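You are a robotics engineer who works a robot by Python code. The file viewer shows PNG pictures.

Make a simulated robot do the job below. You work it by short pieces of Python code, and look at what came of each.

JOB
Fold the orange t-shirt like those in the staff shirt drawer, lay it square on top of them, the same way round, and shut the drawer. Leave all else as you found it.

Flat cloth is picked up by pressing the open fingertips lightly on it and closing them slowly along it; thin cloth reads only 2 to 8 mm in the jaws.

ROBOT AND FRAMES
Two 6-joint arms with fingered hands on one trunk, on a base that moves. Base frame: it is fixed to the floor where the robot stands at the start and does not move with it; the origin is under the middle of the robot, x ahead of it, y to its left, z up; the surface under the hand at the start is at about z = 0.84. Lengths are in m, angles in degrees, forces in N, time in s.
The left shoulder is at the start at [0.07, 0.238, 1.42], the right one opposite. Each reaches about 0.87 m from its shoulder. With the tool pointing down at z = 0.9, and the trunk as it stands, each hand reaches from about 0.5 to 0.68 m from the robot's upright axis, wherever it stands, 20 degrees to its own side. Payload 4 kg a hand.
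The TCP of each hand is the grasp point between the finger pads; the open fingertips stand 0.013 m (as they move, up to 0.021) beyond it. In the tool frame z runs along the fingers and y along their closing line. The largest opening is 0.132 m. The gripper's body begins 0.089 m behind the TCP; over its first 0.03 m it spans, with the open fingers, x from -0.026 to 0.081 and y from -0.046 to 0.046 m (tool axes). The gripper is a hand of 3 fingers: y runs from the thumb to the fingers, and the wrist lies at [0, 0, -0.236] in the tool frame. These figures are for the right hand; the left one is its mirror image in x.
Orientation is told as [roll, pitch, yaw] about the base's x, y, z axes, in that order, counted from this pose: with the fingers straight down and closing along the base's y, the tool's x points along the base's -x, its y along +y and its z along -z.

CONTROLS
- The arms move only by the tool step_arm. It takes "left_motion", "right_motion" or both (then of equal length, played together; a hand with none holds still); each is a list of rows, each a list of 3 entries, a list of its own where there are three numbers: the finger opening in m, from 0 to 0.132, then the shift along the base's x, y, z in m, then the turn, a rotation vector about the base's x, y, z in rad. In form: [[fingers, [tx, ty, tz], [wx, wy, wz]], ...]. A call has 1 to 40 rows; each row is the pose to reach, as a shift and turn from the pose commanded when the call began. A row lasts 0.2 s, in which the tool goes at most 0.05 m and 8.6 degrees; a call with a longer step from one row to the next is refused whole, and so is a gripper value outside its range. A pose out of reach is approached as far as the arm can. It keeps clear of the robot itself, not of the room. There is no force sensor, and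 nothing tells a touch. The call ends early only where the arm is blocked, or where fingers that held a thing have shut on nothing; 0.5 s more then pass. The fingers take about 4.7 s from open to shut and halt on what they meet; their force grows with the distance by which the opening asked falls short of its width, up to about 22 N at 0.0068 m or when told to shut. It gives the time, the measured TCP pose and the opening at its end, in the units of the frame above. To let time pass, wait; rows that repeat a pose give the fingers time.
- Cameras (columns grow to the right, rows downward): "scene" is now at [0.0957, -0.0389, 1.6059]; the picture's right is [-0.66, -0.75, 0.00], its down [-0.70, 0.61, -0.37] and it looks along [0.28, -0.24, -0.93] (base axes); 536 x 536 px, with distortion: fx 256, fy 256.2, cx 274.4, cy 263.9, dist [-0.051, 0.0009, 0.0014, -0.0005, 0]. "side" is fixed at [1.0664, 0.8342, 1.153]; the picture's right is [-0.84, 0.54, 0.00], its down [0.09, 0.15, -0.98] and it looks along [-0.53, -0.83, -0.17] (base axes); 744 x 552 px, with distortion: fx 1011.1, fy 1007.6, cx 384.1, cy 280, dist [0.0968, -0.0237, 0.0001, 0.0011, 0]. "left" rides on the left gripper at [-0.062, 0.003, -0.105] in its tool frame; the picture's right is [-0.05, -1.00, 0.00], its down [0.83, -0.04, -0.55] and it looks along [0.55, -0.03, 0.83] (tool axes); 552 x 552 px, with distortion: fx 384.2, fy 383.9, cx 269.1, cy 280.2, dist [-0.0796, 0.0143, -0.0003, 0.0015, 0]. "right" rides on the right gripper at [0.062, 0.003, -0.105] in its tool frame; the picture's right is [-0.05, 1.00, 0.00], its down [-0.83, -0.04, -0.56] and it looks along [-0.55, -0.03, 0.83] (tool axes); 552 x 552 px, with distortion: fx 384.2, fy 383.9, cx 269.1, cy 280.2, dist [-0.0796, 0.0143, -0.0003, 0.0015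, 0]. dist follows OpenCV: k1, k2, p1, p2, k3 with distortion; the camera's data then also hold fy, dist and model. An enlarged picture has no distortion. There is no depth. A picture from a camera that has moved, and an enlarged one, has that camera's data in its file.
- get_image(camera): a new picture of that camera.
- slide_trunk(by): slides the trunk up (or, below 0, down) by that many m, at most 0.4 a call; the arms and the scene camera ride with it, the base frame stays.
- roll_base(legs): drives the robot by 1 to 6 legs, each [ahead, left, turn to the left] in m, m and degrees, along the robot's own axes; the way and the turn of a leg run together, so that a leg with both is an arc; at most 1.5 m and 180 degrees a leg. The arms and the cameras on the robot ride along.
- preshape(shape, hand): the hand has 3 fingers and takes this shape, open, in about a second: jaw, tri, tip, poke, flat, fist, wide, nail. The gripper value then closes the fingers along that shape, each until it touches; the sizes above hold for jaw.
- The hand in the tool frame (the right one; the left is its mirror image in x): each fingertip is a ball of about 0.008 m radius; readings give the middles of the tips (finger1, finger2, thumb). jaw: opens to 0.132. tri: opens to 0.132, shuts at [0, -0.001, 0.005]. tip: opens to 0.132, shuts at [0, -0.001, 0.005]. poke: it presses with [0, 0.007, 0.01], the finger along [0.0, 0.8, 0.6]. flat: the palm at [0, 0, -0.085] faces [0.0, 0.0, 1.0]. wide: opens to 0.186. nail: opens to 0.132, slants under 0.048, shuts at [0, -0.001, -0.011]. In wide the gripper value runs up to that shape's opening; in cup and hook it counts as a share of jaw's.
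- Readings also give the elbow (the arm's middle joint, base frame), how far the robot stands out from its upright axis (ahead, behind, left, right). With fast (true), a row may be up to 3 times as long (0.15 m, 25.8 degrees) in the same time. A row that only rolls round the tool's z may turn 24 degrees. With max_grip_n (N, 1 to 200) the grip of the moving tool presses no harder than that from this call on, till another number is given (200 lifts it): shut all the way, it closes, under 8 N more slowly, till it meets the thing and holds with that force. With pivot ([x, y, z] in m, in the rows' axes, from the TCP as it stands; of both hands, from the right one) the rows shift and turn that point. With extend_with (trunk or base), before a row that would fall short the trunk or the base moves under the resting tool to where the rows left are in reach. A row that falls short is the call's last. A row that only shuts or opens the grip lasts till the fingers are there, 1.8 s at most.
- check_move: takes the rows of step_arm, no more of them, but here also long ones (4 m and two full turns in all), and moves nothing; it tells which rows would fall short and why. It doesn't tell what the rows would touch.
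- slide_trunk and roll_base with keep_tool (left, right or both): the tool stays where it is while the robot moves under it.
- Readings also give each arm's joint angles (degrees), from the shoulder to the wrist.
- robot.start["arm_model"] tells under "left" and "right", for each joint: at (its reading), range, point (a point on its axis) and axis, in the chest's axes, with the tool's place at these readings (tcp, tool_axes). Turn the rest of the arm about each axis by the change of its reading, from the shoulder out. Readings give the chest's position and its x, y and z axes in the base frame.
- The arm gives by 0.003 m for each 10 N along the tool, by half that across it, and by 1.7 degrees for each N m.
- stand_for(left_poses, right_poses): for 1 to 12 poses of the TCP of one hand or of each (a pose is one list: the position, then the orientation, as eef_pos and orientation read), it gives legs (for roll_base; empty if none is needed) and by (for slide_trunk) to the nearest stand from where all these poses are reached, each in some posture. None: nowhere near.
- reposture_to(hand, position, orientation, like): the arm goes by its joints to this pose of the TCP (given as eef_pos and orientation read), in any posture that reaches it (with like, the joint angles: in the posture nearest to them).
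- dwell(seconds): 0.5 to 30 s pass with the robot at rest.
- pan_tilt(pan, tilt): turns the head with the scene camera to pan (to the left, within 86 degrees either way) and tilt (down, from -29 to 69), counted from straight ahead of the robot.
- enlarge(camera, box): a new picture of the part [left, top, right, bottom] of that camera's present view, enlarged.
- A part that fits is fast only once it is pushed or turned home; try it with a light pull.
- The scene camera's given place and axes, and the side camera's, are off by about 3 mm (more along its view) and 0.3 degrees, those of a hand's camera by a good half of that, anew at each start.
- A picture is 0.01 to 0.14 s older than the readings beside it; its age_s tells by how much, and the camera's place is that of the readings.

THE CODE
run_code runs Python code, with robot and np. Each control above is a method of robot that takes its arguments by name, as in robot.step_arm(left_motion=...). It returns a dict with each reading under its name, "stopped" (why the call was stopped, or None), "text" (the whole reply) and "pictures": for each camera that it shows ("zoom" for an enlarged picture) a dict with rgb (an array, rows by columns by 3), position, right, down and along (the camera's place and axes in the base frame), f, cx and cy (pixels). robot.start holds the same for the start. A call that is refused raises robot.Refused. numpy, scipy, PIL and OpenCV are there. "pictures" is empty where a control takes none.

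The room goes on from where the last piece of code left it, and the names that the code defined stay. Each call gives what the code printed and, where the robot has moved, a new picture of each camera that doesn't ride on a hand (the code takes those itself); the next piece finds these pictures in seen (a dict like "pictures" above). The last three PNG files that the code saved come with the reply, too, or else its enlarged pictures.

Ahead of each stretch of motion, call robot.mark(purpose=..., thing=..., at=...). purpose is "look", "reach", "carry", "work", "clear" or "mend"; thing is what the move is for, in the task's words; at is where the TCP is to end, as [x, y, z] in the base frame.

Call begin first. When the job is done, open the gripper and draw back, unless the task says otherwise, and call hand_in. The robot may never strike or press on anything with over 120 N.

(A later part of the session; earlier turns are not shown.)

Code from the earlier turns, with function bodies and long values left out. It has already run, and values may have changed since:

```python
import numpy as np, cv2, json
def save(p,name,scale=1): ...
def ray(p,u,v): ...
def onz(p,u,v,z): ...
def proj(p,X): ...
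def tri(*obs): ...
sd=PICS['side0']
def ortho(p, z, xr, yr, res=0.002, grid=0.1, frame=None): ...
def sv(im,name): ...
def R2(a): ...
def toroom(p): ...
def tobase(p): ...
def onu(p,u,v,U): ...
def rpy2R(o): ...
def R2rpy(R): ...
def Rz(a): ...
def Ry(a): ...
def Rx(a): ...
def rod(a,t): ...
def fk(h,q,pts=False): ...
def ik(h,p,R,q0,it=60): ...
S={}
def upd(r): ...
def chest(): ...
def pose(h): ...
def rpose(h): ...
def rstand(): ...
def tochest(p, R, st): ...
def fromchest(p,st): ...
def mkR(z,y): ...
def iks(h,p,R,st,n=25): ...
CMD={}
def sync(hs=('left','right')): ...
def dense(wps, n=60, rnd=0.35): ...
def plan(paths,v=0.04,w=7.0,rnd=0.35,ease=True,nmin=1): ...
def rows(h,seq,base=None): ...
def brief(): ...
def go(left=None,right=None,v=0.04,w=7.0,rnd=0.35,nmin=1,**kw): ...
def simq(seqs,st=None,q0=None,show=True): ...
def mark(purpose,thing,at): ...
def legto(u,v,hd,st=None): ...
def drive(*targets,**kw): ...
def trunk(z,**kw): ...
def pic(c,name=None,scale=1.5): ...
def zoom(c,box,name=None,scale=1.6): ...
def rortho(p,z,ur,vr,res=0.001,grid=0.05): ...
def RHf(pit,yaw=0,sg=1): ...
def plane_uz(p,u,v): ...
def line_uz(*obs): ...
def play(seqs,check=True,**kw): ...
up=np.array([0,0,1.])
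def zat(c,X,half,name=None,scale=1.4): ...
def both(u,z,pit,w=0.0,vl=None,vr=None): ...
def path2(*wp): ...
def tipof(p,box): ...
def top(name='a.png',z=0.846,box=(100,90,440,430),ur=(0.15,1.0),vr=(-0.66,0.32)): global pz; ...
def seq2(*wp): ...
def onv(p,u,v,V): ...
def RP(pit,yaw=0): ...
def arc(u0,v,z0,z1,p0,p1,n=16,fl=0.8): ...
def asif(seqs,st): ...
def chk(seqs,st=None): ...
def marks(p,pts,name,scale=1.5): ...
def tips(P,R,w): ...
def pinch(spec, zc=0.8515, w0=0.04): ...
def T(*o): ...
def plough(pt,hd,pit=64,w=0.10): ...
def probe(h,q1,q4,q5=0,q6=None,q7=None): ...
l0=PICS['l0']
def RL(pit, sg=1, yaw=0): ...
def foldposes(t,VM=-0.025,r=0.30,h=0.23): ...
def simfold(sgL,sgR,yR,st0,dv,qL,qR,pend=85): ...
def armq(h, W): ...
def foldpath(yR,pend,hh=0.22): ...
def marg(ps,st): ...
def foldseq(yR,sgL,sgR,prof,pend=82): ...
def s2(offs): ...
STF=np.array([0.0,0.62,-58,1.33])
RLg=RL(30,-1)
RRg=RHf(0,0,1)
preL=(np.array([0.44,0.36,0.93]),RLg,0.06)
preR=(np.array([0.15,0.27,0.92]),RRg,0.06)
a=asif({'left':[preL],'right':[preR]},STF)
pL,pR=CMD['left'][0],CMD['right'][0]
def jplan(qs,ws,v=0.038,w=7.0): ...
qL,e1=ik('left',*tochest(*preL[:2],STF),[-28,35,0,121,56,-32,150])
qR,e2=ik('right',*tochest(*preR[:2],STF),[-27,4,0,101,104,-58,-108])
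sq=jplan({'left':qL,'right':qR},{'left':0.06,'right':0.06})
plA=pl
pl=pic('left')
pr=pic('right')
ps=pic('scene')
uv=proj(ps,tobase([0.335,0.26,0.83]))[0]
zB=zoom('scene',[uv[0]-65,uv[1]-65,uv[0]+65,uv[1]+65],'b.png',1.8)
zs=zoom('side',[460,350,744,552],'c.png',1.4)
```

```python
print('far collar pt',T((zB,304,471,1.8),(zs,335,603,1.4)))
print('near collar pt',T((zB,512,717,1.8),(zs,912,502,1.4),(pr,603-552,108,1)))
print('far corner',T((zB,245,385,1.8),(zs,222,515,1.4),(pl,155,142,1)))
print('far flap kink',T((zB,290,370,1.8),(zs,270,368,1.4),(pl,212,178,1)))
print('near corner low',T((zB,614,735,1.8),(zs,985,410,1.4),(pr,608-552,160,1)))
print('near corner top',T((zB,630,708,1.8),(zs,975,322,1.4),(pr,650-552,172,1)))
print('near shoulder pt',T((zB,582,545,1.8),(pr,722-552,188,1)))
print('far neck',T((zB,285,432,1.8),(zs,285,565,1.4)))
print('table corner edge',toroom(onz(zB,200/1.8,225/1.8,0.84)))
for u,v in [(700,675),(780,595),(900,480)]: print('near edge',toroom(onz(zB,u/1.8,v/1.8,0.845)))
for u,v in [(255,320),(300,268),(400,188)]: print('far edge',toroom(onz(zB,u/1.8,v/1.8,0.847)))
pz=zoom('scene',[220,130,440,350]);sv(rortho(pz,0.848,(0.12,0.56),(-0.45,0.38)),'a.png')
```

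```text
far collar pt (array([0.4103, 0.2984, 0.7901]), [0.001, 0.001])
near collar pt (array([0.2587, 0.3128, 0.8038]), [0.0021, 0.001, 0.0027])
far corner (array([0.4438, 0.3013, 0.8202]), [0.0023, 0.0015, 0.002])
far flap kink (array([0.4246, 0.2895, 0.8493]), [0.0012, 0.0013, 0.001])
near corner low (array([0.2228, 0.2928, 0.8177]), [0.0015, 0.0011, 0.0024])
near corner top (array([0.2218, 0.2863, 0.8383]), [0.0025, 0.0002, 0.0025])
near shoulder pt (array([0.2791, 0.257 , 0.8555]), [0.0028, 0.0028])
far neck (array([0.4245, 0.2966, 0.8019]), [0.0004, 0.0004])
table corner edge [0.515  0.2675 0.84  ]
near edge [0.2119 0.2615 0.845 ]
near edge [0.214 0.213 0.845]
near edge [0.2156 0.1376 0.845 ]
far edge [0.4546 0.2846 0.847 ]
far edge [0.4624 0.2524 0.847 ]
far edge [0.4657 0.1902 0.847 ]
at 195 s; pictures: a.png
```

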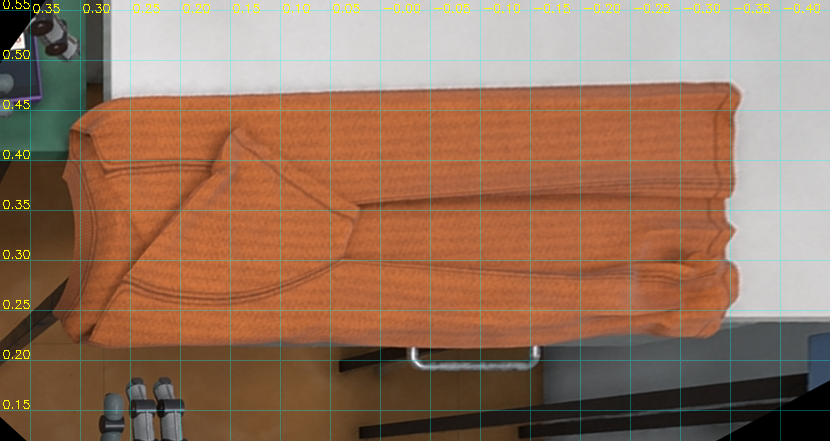

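```python
print('table left edge by left cam',toroom(onz(pl,222,50,0.84)),toroom(onz(plA,122/1.5,60/1.5,0.84)))
print('table left edge by side',toroom(onz(sd,300,478,0.84)),toroom(onz(sd,450,459,0.84)))
print('phone corner',T((zB,148,383,1.8),(zs,237,722,1.4)))
for z in (0.74,0.76): print(z,'green edge',toroom(onz(zB,150/1.8,522/1.8,z)),toroom(onz(zs,400/1.4,730/1.4,z)),toroom(onz(pl,100,162,z)))
def lowtip(v,z,w,u=0.441,R=RLg):
    return (np.array([u,v,z])-R@np.array([0,w/2+0.008,0.005]),R,w)
for x in (lowtip(0.33,0.793,0.085),lowtip(0.281,0.793,0.085),lowtip(0.277,0.832,0.0)): print(x[0],x[0]+x[1]@np.array([0,-x[2]/2-0.008,0.004]))
```

```text
table left edge by left cam [0.488  0.2653 0.84  ] [0.4896 0.2573 0.84  ]
table left edge by side [0.6371 0.2784 0.84  ] [0.4998 0.2754 0.84  ]
phone corner (array([0.4724, 0.3371, 0.7975]), [0.0175, 0.0175])
0.74 green edge [0.4602 0.3543 0.74  ] [0.3757 0.2686 0.74  ] [0.4114 0.2796 0.74  ]
0.76 green edge [0.4503 0.3589 0.76  ] [0.3975 0.3075 0.76  ] [0.4184 0.2946 0.76  ]
[0.441  0.3091 0.8392] [0.441  0.2804 0.881 ]
[0.441  0.2601 0.8392] [0.441  0.2314 0.881 ]
[0.441  0.2773 0.8414] [0.441  0.2699 0.8464]
at 195 s; pictures: none, as the robot has not moved
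```

```python
zl=zoom('left',[0,0,280,280],'a.png',1.7)
zr=zoom('right',[0,0,280,280],'b.png',1.7)
zs2=zoom('side',[340,430,600,552],'c.png',1.4)
print(zs2['rgb'].shape)
```

```text
(552, 744, 3)
at 195 s; pictures: a.png, b.png, c.png
```

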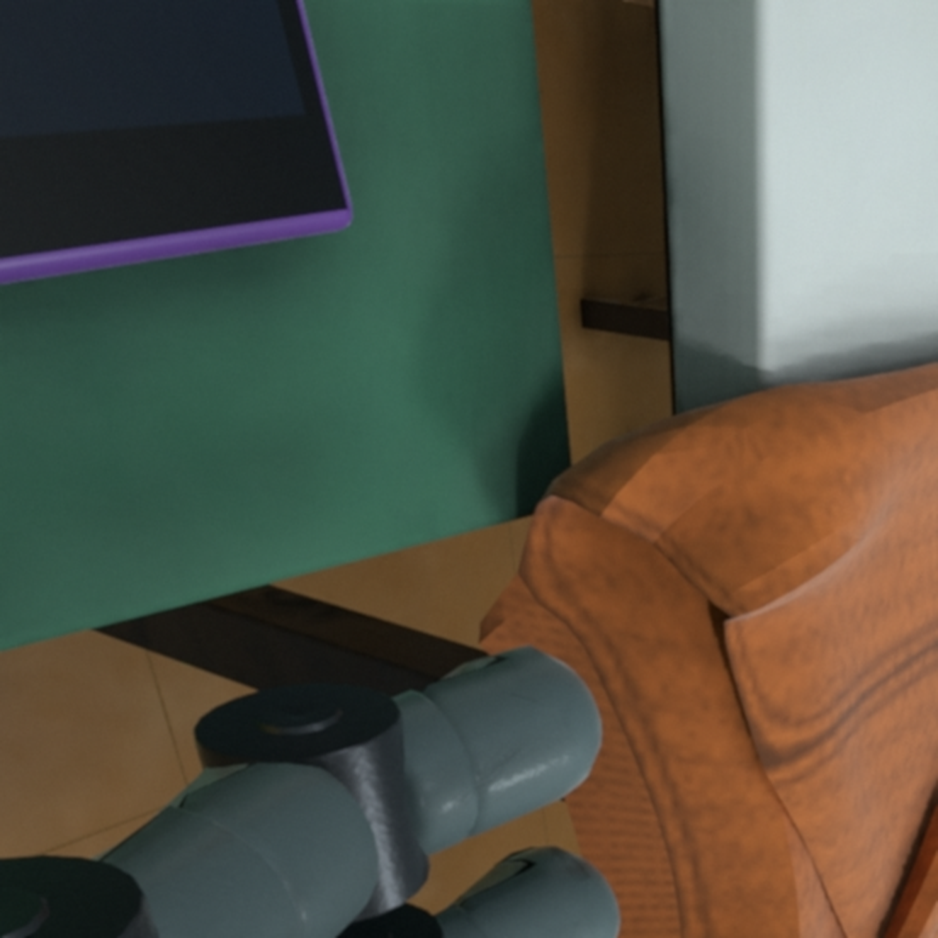

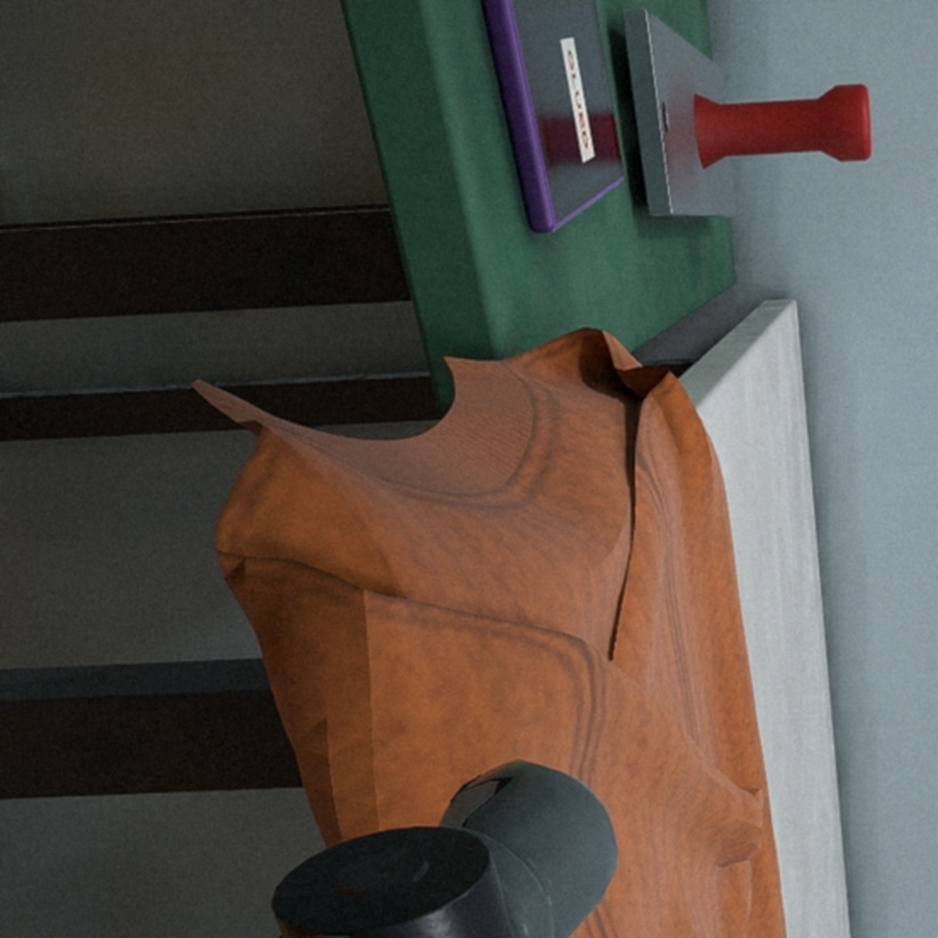

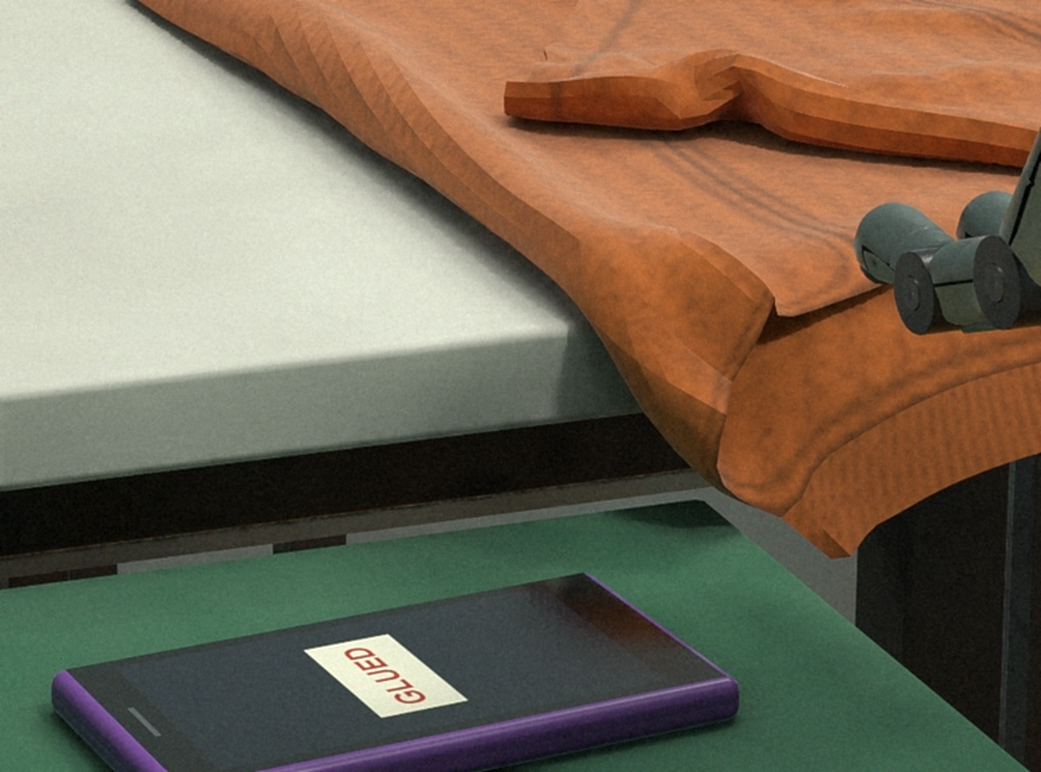

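```python
print('phone corner',T((zB,146,378,1.8),(zl,350,210,1.7),(zr,550,230,1.7),(zs2,585,573,1.4)))
print('green corner',T((zs2,702,501,1.4),(l0,590,392,1.5)))
for z in (0.775,0.78,0.785):
    print(z,'near edge',toroom(onz(zl,300/1.7,577/1.7,z)),toroom(onz(zr,480/1.7,270/1.7,z)),'right edge',toroom(onz(zl,560/1.7,330/1.7,z)))
print('white edge top',toroom(onz(zl,762/1.7,250/1.7,0.84)),'bottom',onv(zl,668/1.7,250/1.7,0.262))
print('far corner',T((zl,553,495,1.7),(zr,595,330,1.7),(zs2,720,465,1.4)))
print('neck',T((zl,522,578,1.7),(zr,505,362,1.7),(zs2,783,515,1.4)))
print('collar pt',T((zr,445,357,1.7),(zs2,848,557,1.4)))
```

```text
phone corner (array([0.4858, 0.3243, 0.8085]), [0.0022, 0.0016, 0.0012, 0.0011])
green corner (array([0.4336, 0.2724, 0.7972]), [0.0005, 0.0005])
0.775 near edge [0.4245 0.3208 0.775 ] [0.5141 0.3119 0.775 ] right edge [0.4611 0.247  0.775 ]
0.78 near edge [0.4262 0.3242 0.78  ] [0.4983 0.3127 0.78  ] right edge [0.4619 0.2522 0.78  ]
0.785 near edge [0.4279 0.3276 0.785 ] [0.4825 0.3135 0.785 ] right edge [0.4628 0.2573 0.785 ]
white edge top [0.4813 0.2629 0.84  ] bottom [0.4796 0.262  0.8182]
far corner (array([0.4445, 0.3005, 0.8228]), [0.0014, 0.0058, 0.0049])
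neck (array([0.4243, 0.2933, 0.8031]), [0.0009, 0.0019, 0.0023])
collar pt (array([0.4102, 0.2969, 0.7916]), [0.0014, 0.0014])
at 195 s; pictures: none, as the robot has not moved
```

```python
wl=[lowtip(0.36,0.835,0.085,0.401),lowtip(0.335,0.775,0.10,0.399),lowtip(0.282,0.775,0.10,0.399),lowtip(0.280,0.821,0.08,0.401),lowtip(0.279,0.823,0.06,0.435)]
GR=np.array([0.227,0.266,0.843])
wr=[(np.array([0.15,0.27,0.875]),RRg,0.06),(np.array([0.165,0.267,0.843]),RRg,0.06),(np.array([0.195,0.266,0.841]),RRg,0.06),(np.array([0.215,0.266,0.842]),RRg,0.06),(GR,RRg,0.06)]
sq=plan({'left':wl,'right':wr},v=0.012,rnd=0.2);simq(sq)
print('max dw',np.abs(np.diff([x[2] for x in sq['left']])).max())
mark('reach','orange t-shirt',wl[-1][0])
play(sq);brief()
pl=pic('left','a.png');pr=pic('right','b.png');zs=zoom('side',[440,340,744,552],'c.png',1.4)
```

```text
left n 22 maxerr 0.0000 maxstep 3.5 min [-28.   3.   0.  95.  47. -43. 121.] max [ -9.  35.   0. 121.  57. -32. 151.] end [ -9.  10.   0.  97.  53. -42. 128.]
right n 22 maxerr 0.0000 maxstep 2.1 min [ -27.   -6.    0.   75.  101.  -61. -122.] max [ -12.    4.    0.  102.  108.  -58. -108.] end [ -12.   -6.    0.   75.  101.  -60. -122.]
max dw 0.008327303009173448
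left [0.4356 0.2638 0.8577] rpy [-60.1   0.    0.1] w 0.0587 err [ 0.0006 -0.0005 -0.0007] q [-8.6, 9.7, 0.0, 97.3, 52.8, -41.1, 127.8]
right [0.2274 0.2648 0.8422] rpy [ 89.8  -0.1 -90.2] w 0.0601 err [ 0.0004 -0.0012 -0.0008] q [-12.3, -5.9, 0.0, 75.4, 100.7, -59.6, -121.6]
stand [ -0.0088   0.6224 -57.2      1.3301] t 199.7 stopped None
at 200 s; pictures: scene, side, a.png, b.png, c.png
```

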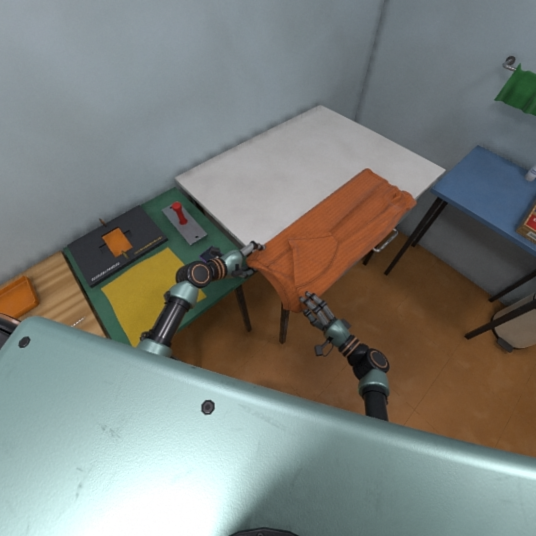

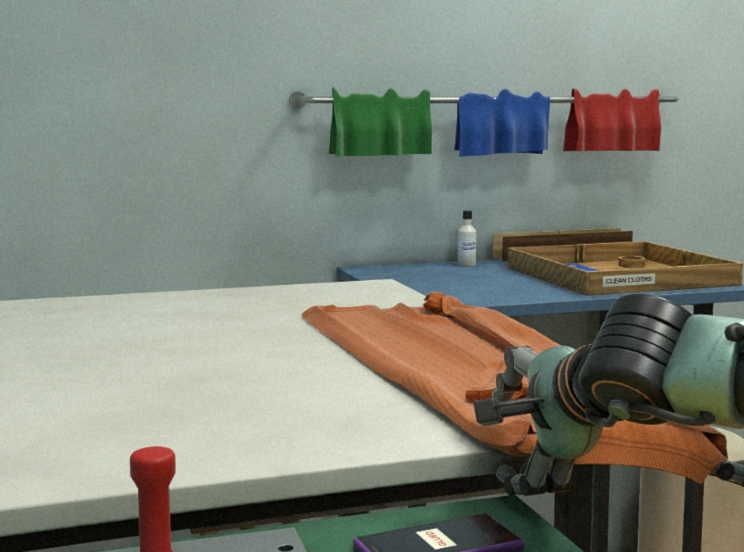

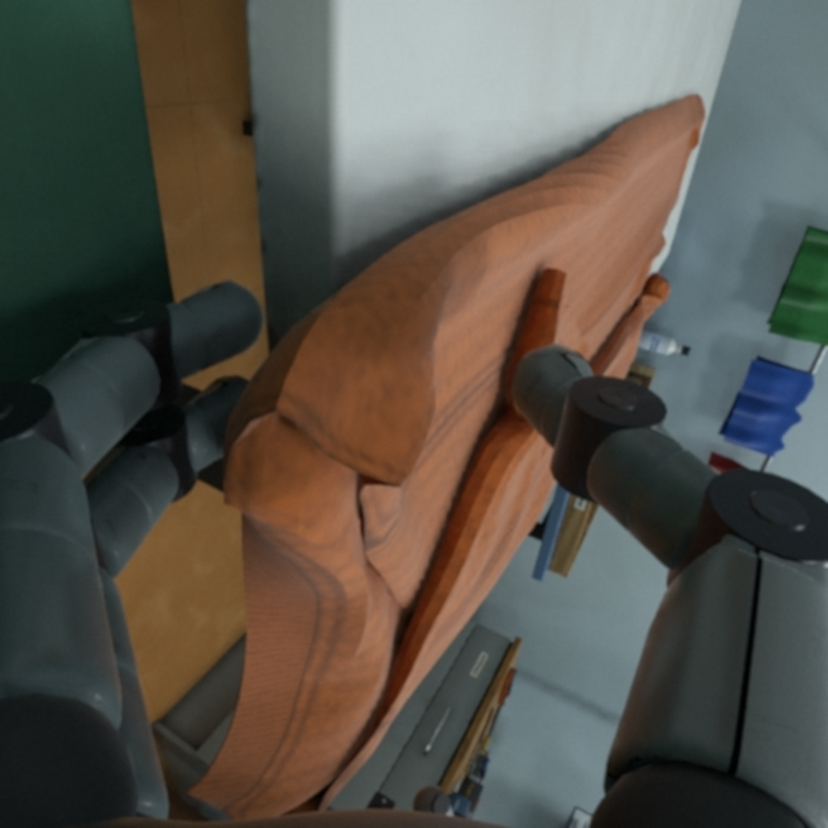

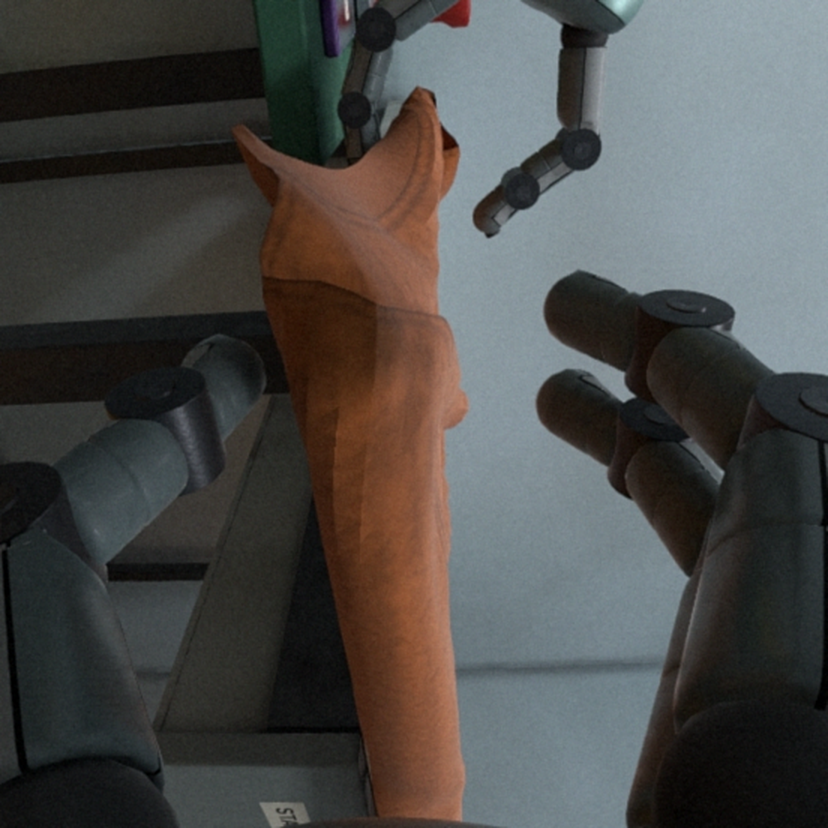

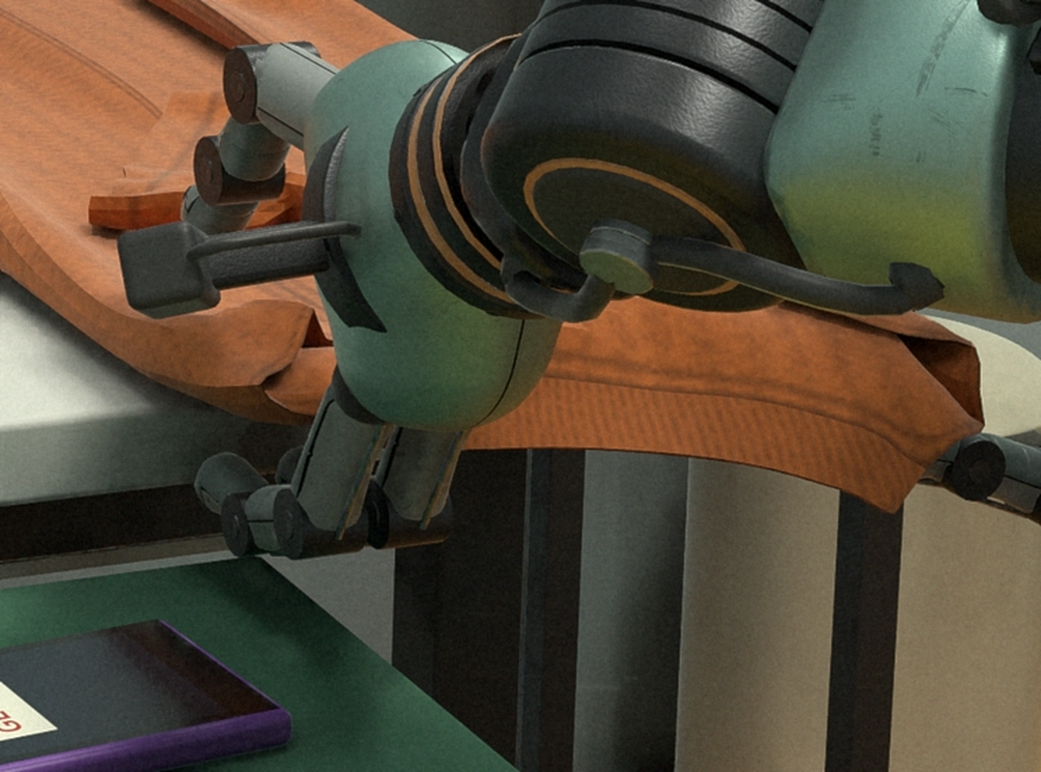

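```python
ws=list(np.arange(0.055,0.012,-0.005))
L=[lowtip(0.279-0.002*i/len(ws),0.823+0.012*(i+1)/len(ws),w,0.436) for i,w in enumerate(ws)];L.append((L[-1][0],L[-1][1],0.0))
Rr=[(GR+np.array([0.001,0,-0.001]),RRg,w) for w in ws]+[(GR+np.array([0.001,0,-0.001]),RRg,0.0)]
mark('work','orange t-shirt',L[-1][0])
play({'left':L,'right':Rr});brief();print(S['left_fingertips'],S['right_fingertips'])
pl=pic('left','a.png');pr=pic('right','b.png');top('c.png',0.848,(220,130,440,350),(0.12,0.56),(-0.45,0.38));None
```

```text
left [0.4359 0.2731 0.8507] rpy [-60.2   0.    0.1] w 0.0103 err [-0.0001 -0.0007 -0.0002] q [-9.7, 10.6, 0.0, 96.8, 54.9, -39.9, 126.2]
right [0.2279 0.2657 0.8417] rpy [ 89.9  -0.1 -90.2] w 0.0 err [-0.0001 -0.0003 -0.0003] q [-12.2, -6.0, 0.0, 75.1, 100.8, -59.6, -121.9]
stand [ -0.0088   0.6224 -57.2      1.3301] t 203.6 stopped None
[[-0.0127, 0.0097, 0.0026], [0.0119, 0.0101, 0.0036], [-0.0002, -0.006, -0.0008]] [[0.0119, 0.0068, 0.0058], [-0.011, 0.008, 0.0068], [-0.0001, -0.009, 0.0043]]
at 204 s; pictures: scene, side, a.png, b.png, c.png
```

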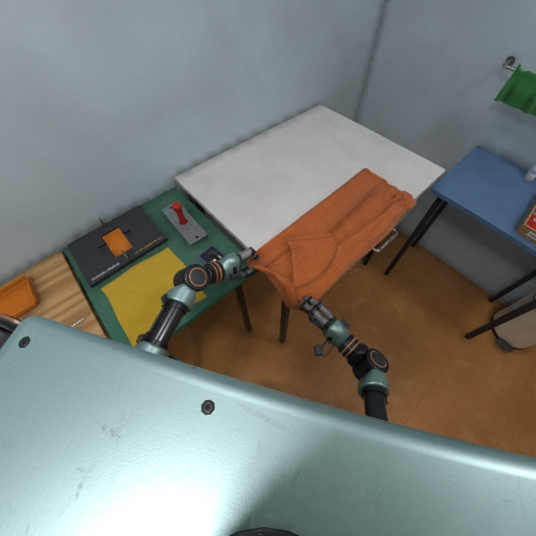

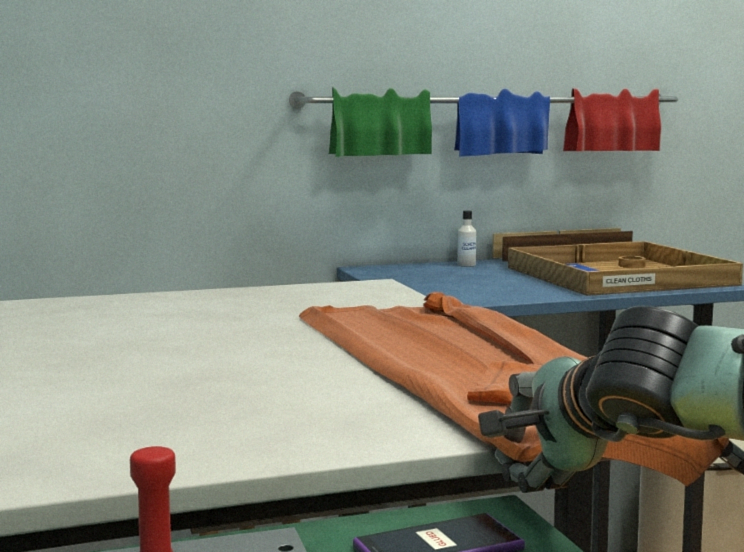

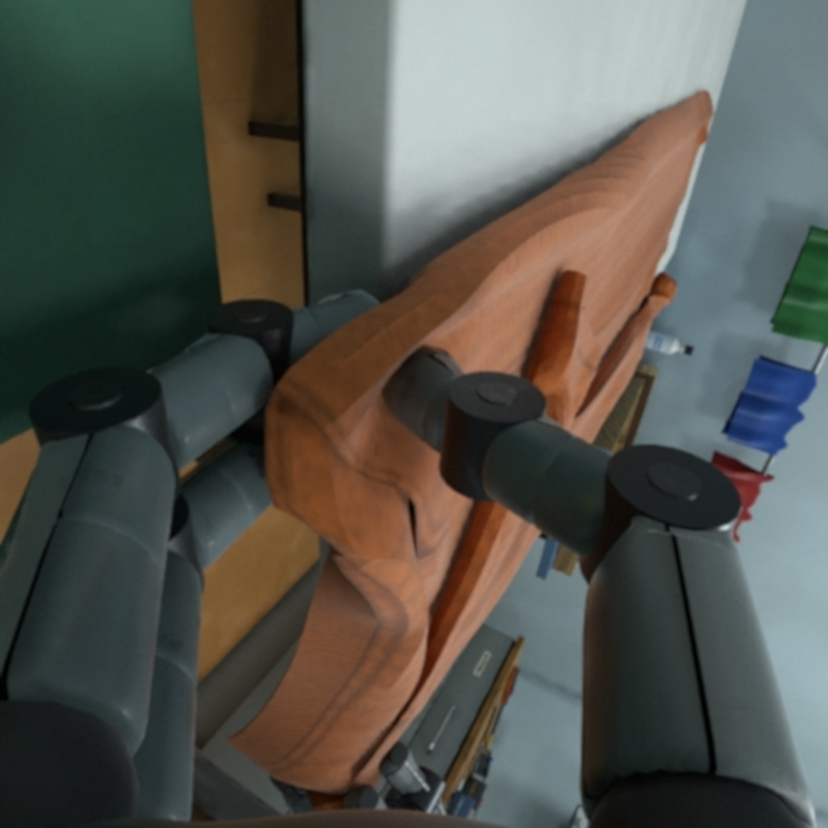

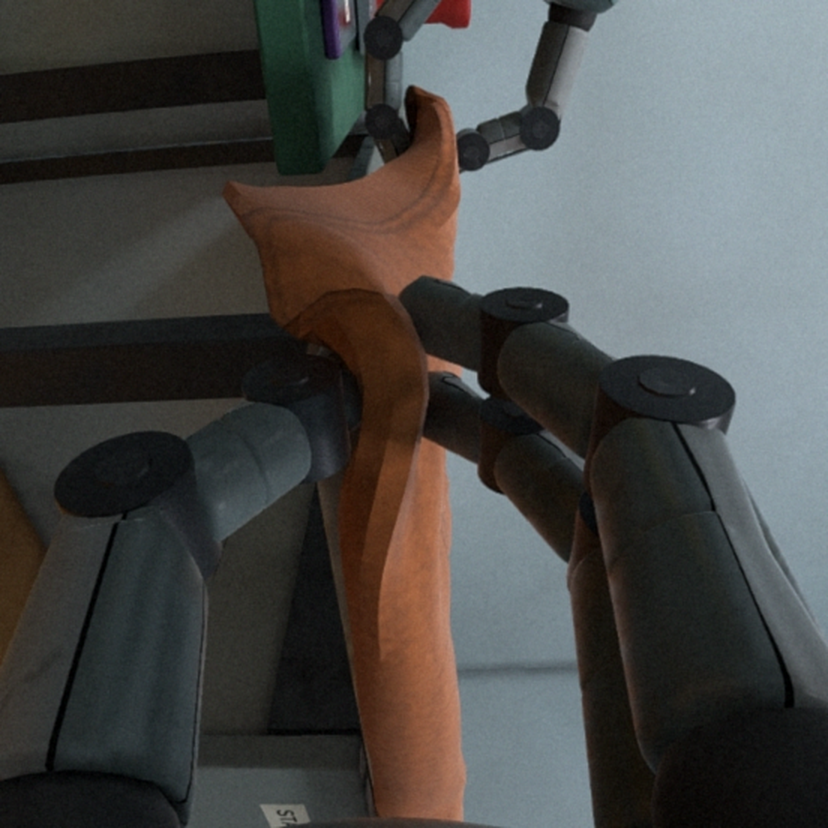

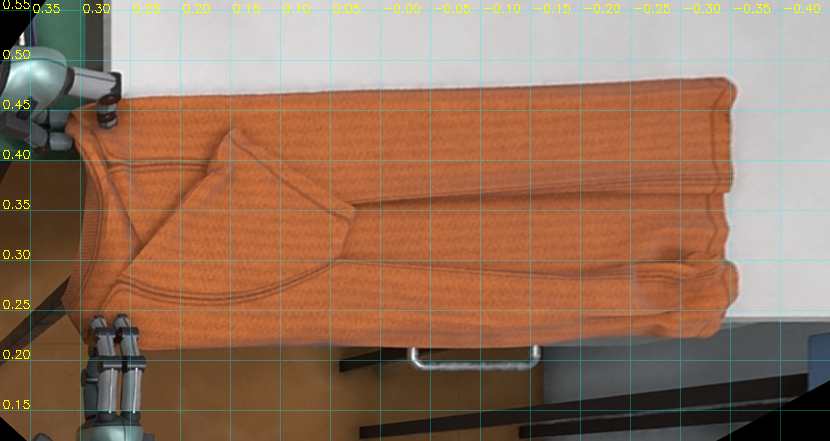

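```python
print(S['text'])
zr=zoom('right',[160,150,380,370],'a.png',1.7)
ps=pic('scene');uv=proj(ps,tobase([0.23,0.266,0.84]))[0]
zB=zoom('scene',[uv[0]-30,uv[1]-30,uv[0]+30,uv[1]+30],'b.png',1.7)
zl=zoom('left',[130,420,330,552],'c.png',1.7)
```

```text
time: 203.6
left_eef_pos: [0.4901, 0.1561, 0.8507]
left_orientation: [-60.2, 0.0, -14.3]
left_width: 0.0103
left_shape: jaw
left_fingertips: [[-0.0127, 0.0097, 0.0026], [0.0119, 0.0101, 0.0036], [-0.0002, -0.006, -0.0008]]
left_joint angles: [-9.7, 10.6, 0.0, 96.8, 54.9, -39.9, 126.2]
left_elbow: [0.443, 0.654, 1.015]
right_eef_pos: [0.2868, 0.2007, 0.8417]
right_orientation: [89.9, -0.1, -104.6]
right_width: 0.0
right_shape: jaw
right_fingertips: [[0.0119, 0.0068, 0.0058], [-0.011, 0.008, 0.0068], [-0.0001, -0.009, 0.0043]]
right_joint angles: [-12.2, -6.0, 0.0, 75.1, 100.8, -59.6, -121.9]
right_elbow: [-0.037, 0.511, 1.013]
left joints allow a turn about the tool's z of: [300.0, -40.0]
right joints allow a turn about the tool's z of: [290.0, -50.0]
trunk travel left (down, up): [-0.776, 0.164]
robot x, y, heading: [0.1463, 0.605, -71.6]
stands out: [0.55, 0.26, 0.36, 0.3]
chest position: [0.1483, 0.6041, 1.3301]
chest axes: [[0.3126, -0.9499, -0.0009], [0.9499, 0.3126, -0.0004], [0.0006, -0.0008, 1.0]]
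head pan, tilt: [15.1, 58.0]
at 204 s; pictures: a.png, b.png, c.png
```

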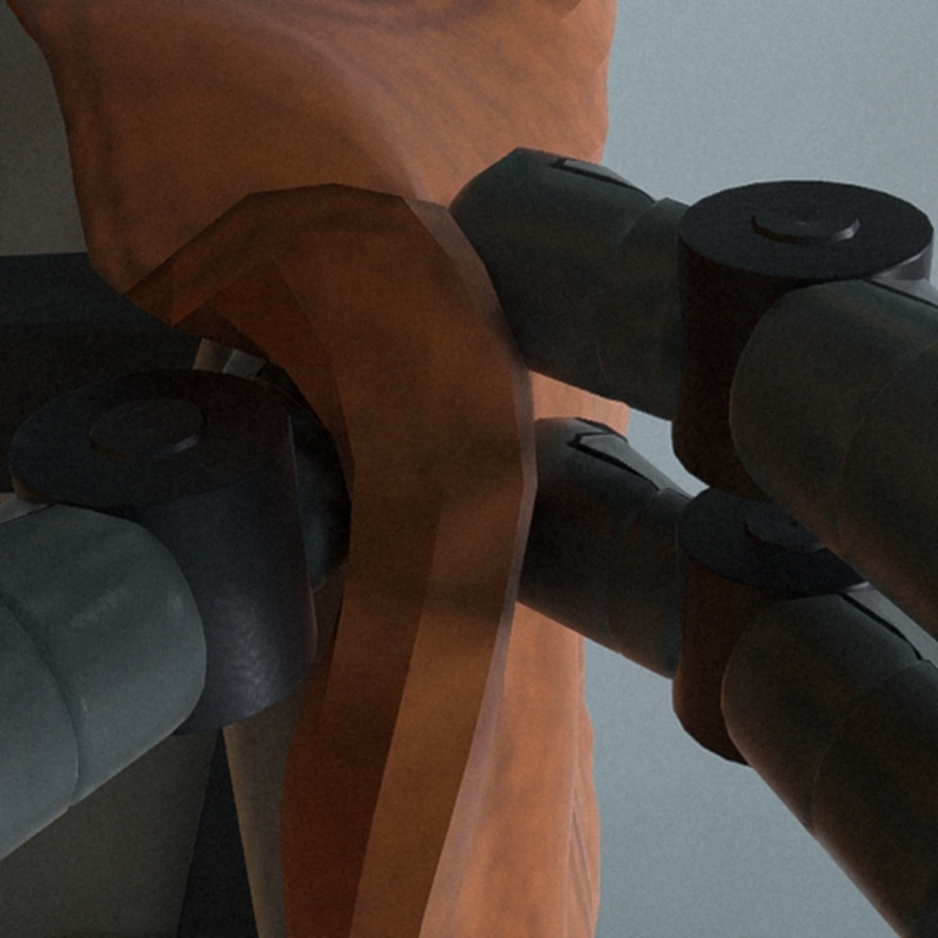

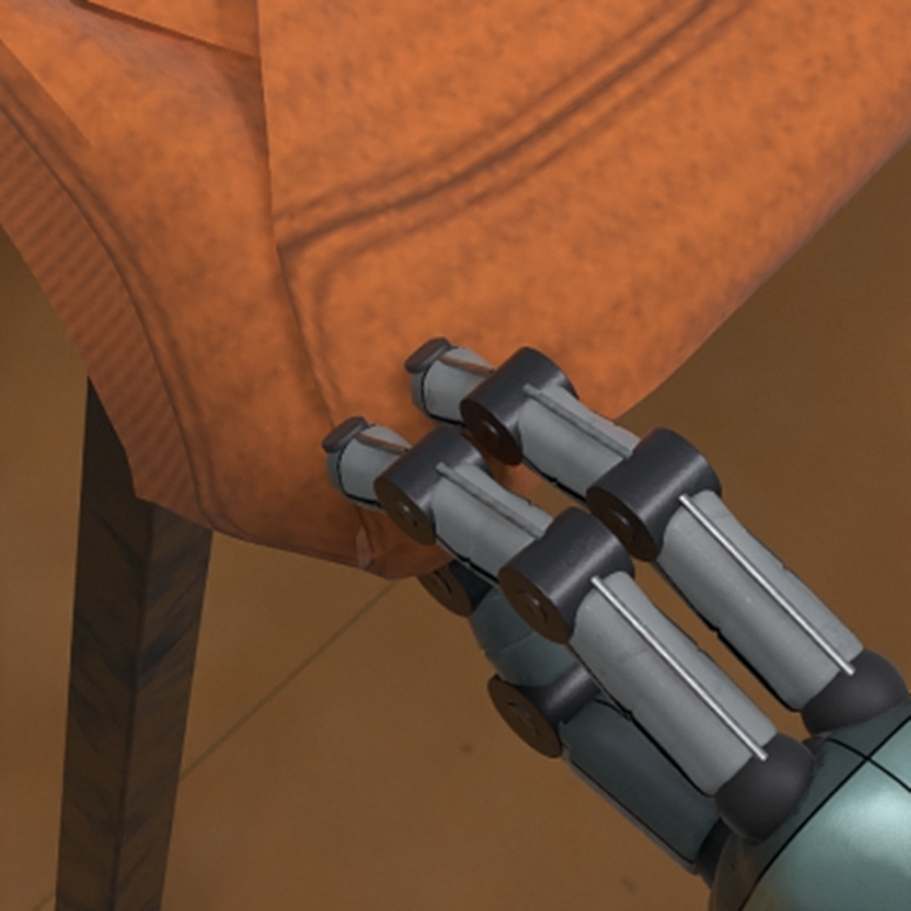

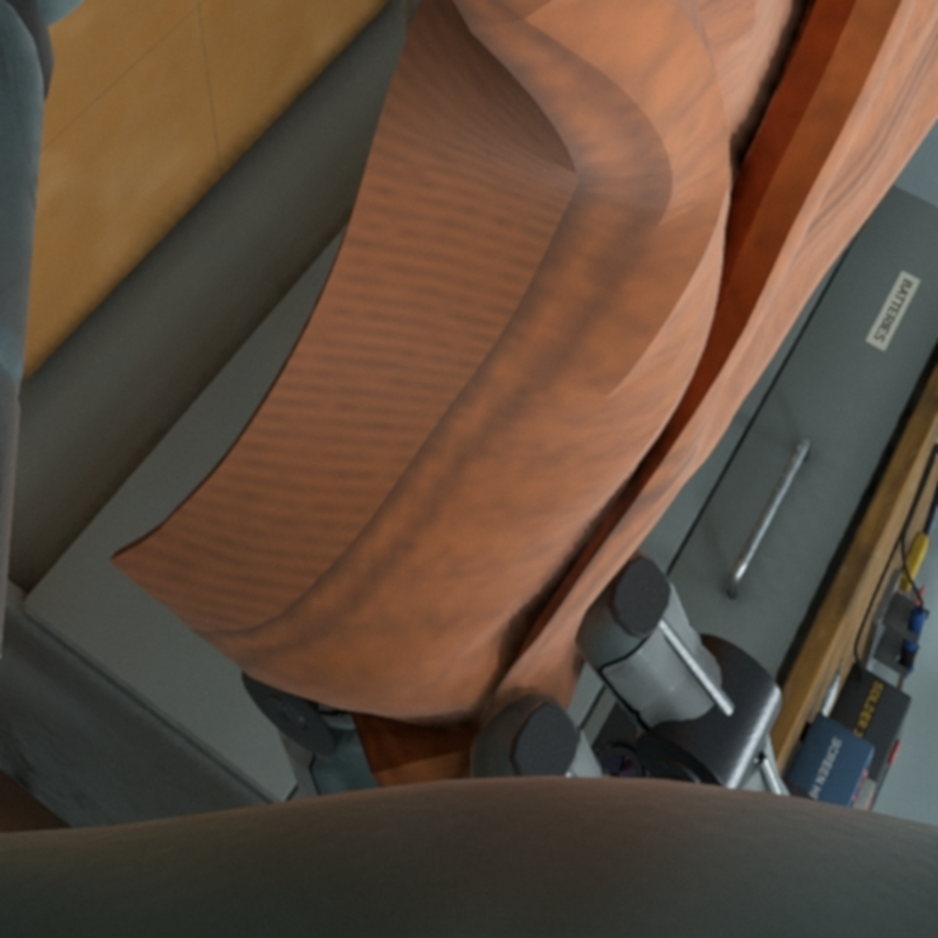

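```python
GR=np.array([0.226,0.264,0.841])
mark('mend','orange t-shirt',GR)
r=upd(robot.preshape(shape='tri',hand='right'));print(S['right_width'],S['right_fingertips'])
CMD['right']=(*CMD['right'][:2],0.132)
pr=pic('right','a.png')
play({'right':[(GR,RRg,0.132-0.0055*i) for i in (1,2)]+[(GR,RRg,0.075),(GR,RRg,0.04)]});print(S['right_width'],S['right_fingertips'])
pr=pic('right','b.png')
```

```text
0.1247 [[0.012, 0.066, 0.0081], [-0.0123, 0.0672, 0.0074], [0.0001, -0.0685, 0.0065]]
0.0381 [[0.0119, 0.0265, 0.005], [-0.0122, 0.0267, 0.005], [-0.0001, -0.0273, 0.0039]]
at 208 s; pictures: scene, side, a.png, b.png
```

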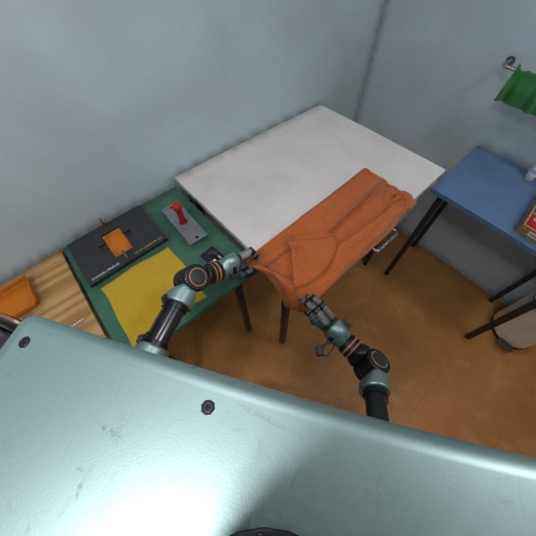

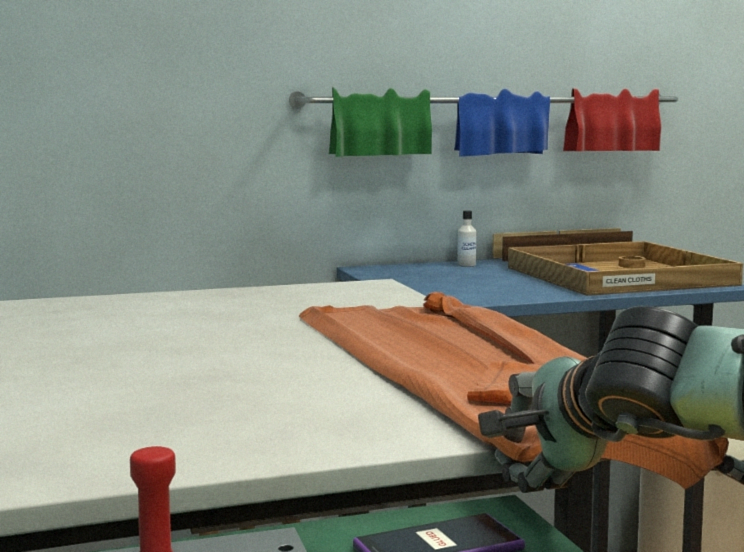

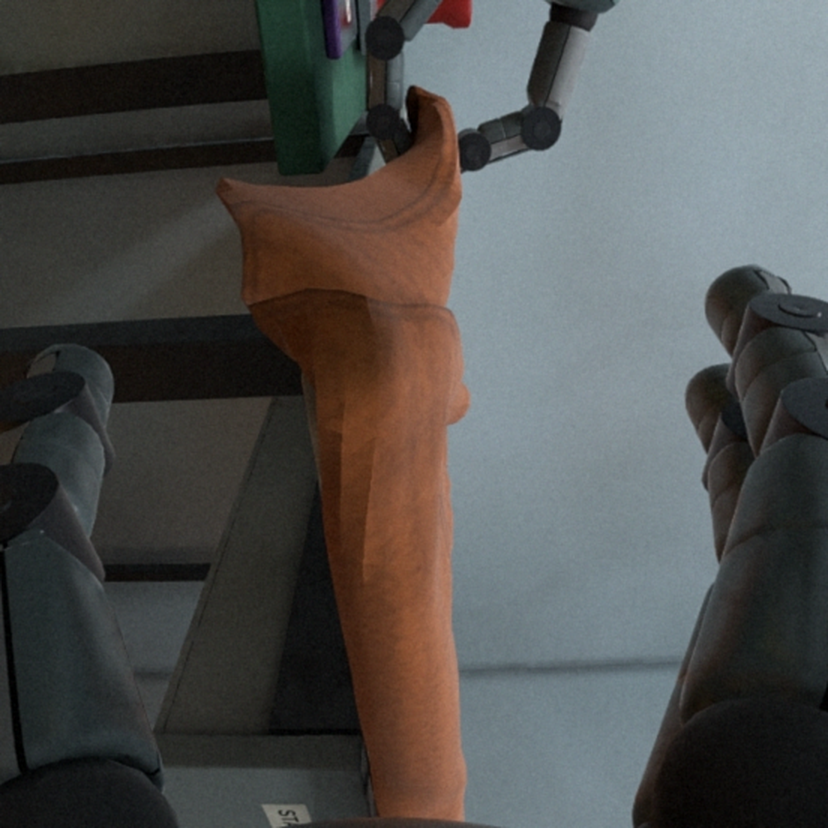

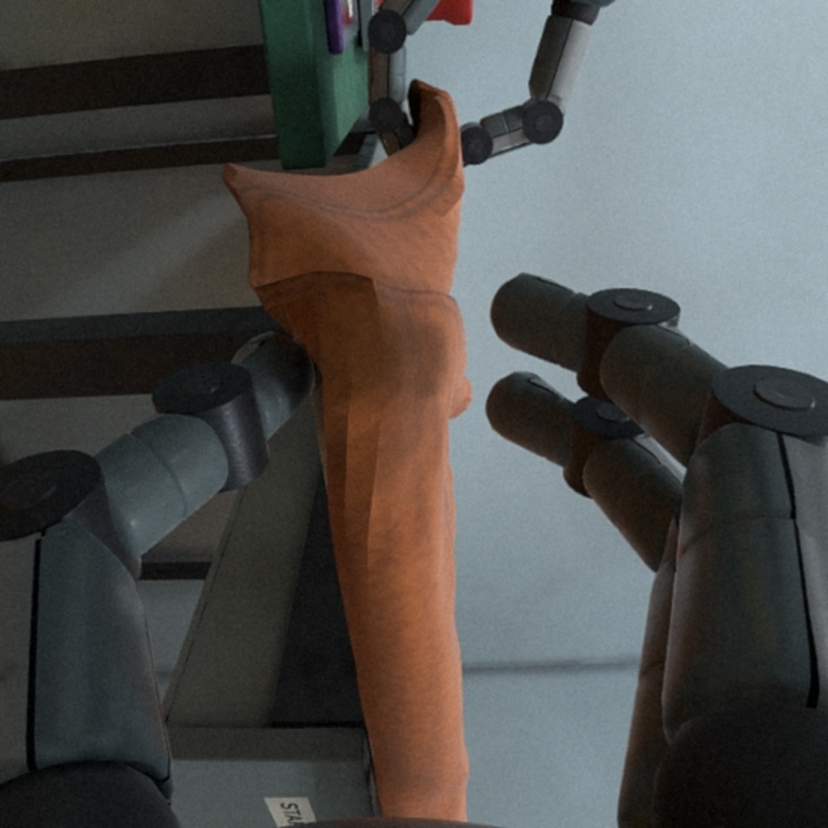

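```python
G3=GR+np.array([0.002,-0.002,0.001])
mark('work','orange t-shirt',G3)
play({'right':[(G3,RRg,w) for w in (0.035,0.03,0.025,0.02,0.015,0.0)]});brief();print(S['right_width'],S['right_fingertips'])
zr=zoom('right',[160,150,380,370],'a.png',1.7)
```

```text
left [0.4357 0.273  0.8509] rpy [-60.2   0.    0.1] w 0.0103 err [-0.0003 -0.0008 -0.    ] q [-9.7, 10.6, 0.0, 96.8, 54.9, -39.9, 126.2]
right [0.2273 0.2613 0.8417] rpy [ 89.9  -0.1 -90.2] w 0.0 err [-0.0007 -0.0007 -0.0003] q [-11.7, -5.6, 0.0, 74.7, 101.1, -59.7, -121.7]
stand [ -0.0088   0.6224 -57.2      1.3301] t 211.4 stopped None
0.0 [[0.0125, 0.0084, 0.0068], [-0.012, 0.0089, 0.0067], [-0.0005, -0.0093, 0.0047]]
at 211 s; pictures: scene, side, a.png
```

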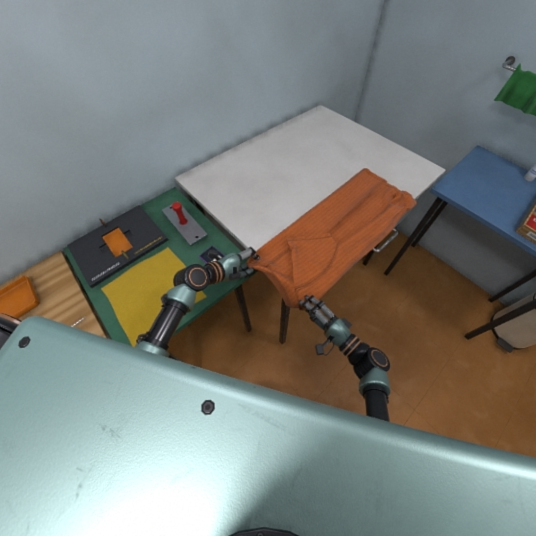

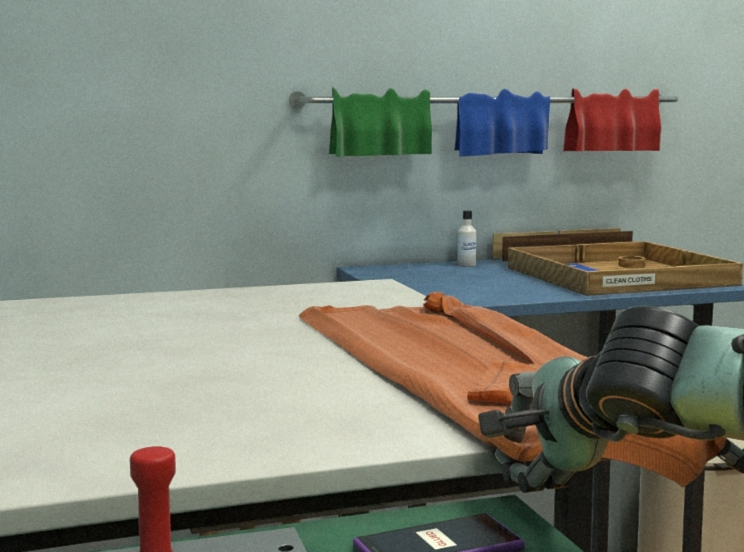

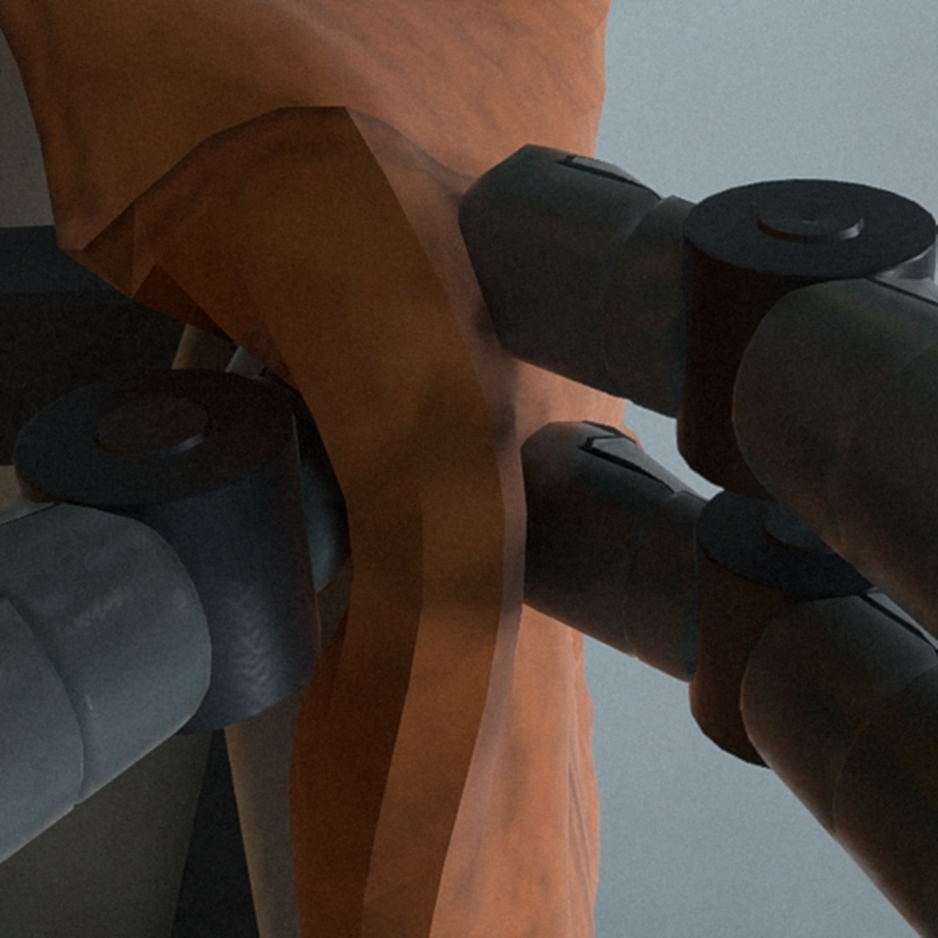

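```python
R38=RHf(36,4,1);G4=np.array([0.232,0.254,0.8395])
s=plan({'right':[(G3,RRg,0.0)]},nmin=1)['right'][:0]
s=[(G3,RRg,0.024)]
CM=CMD['right'];CMD['right']=(G3,RRg,0.024)
s+=plan({'right':[(G4,R38,0.026)]},w=7.5)['right'];CMD['right']=CM
s+=[(G4,R38,w) for w in (0.022,0.018,0.014,0.0)]
simq({'right':s});chk({'right':s})
mark('mend','orange t-shirt',G4)
play({'right':s});brief();print(S['right_width'],S['right_fingertips'])
zr=zoom('right',[160,150,380,370],'a.png',1.7)
```

```text
right n 12 maxerr 0.0000 maxstep 12.1 min [ -15.  -14.    0.   74.   38.  -67. -122.] max [-12.  -6.   0. 100. 101. -56. -76.] end [-12. -14.   0. 100.  38. -67. -76.]
right hand would fall short: row 7, 8, 9, 10, 11, 12 (row 7: the arm would meet the robot's body; short by 0.002 m and 8.0 degrees; the last pose is in reach with the trunk moved by 0.1 m; with extend_with the robot looks for a place from which the rows are in reach)
right hand would fall short: row 7, 8, 9, 10, 11, 12 (row 7: the arm would meet the robot's body; short by 0.002 m and 8.0 degrees; the last pose is in reach with the trunk moved by 0.1 m; with extend_with the robot looks for a place from which the rows are in reach)
right fingertips at the last pose, as now bent (base frame): [[0.3, 0.197, 0.841], [0.295, 0.174, 0.843], [0.286, 0.188, 0.829]]
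Traceback (most recent call last):
  File "code74", line 9, in <module>
    play({'right':s});brief();print(S['right_width'],S['right_fingertips'])
    ~~~~^^^^^^^^^^^^^
  File "code22", line 7, in play
    if 'fall short' in t and 'would fall short' in t: print(t);raise RuntimeError('check failed at part %d'%i0)
                                                               ^^^^^^^^^^^^^^^^^^^^^^^^^^^^^^^^^^^^^^^^^^^^^^^^
RuntimeError: check failed at part 0
at 211 s; pictures: scene, side
```

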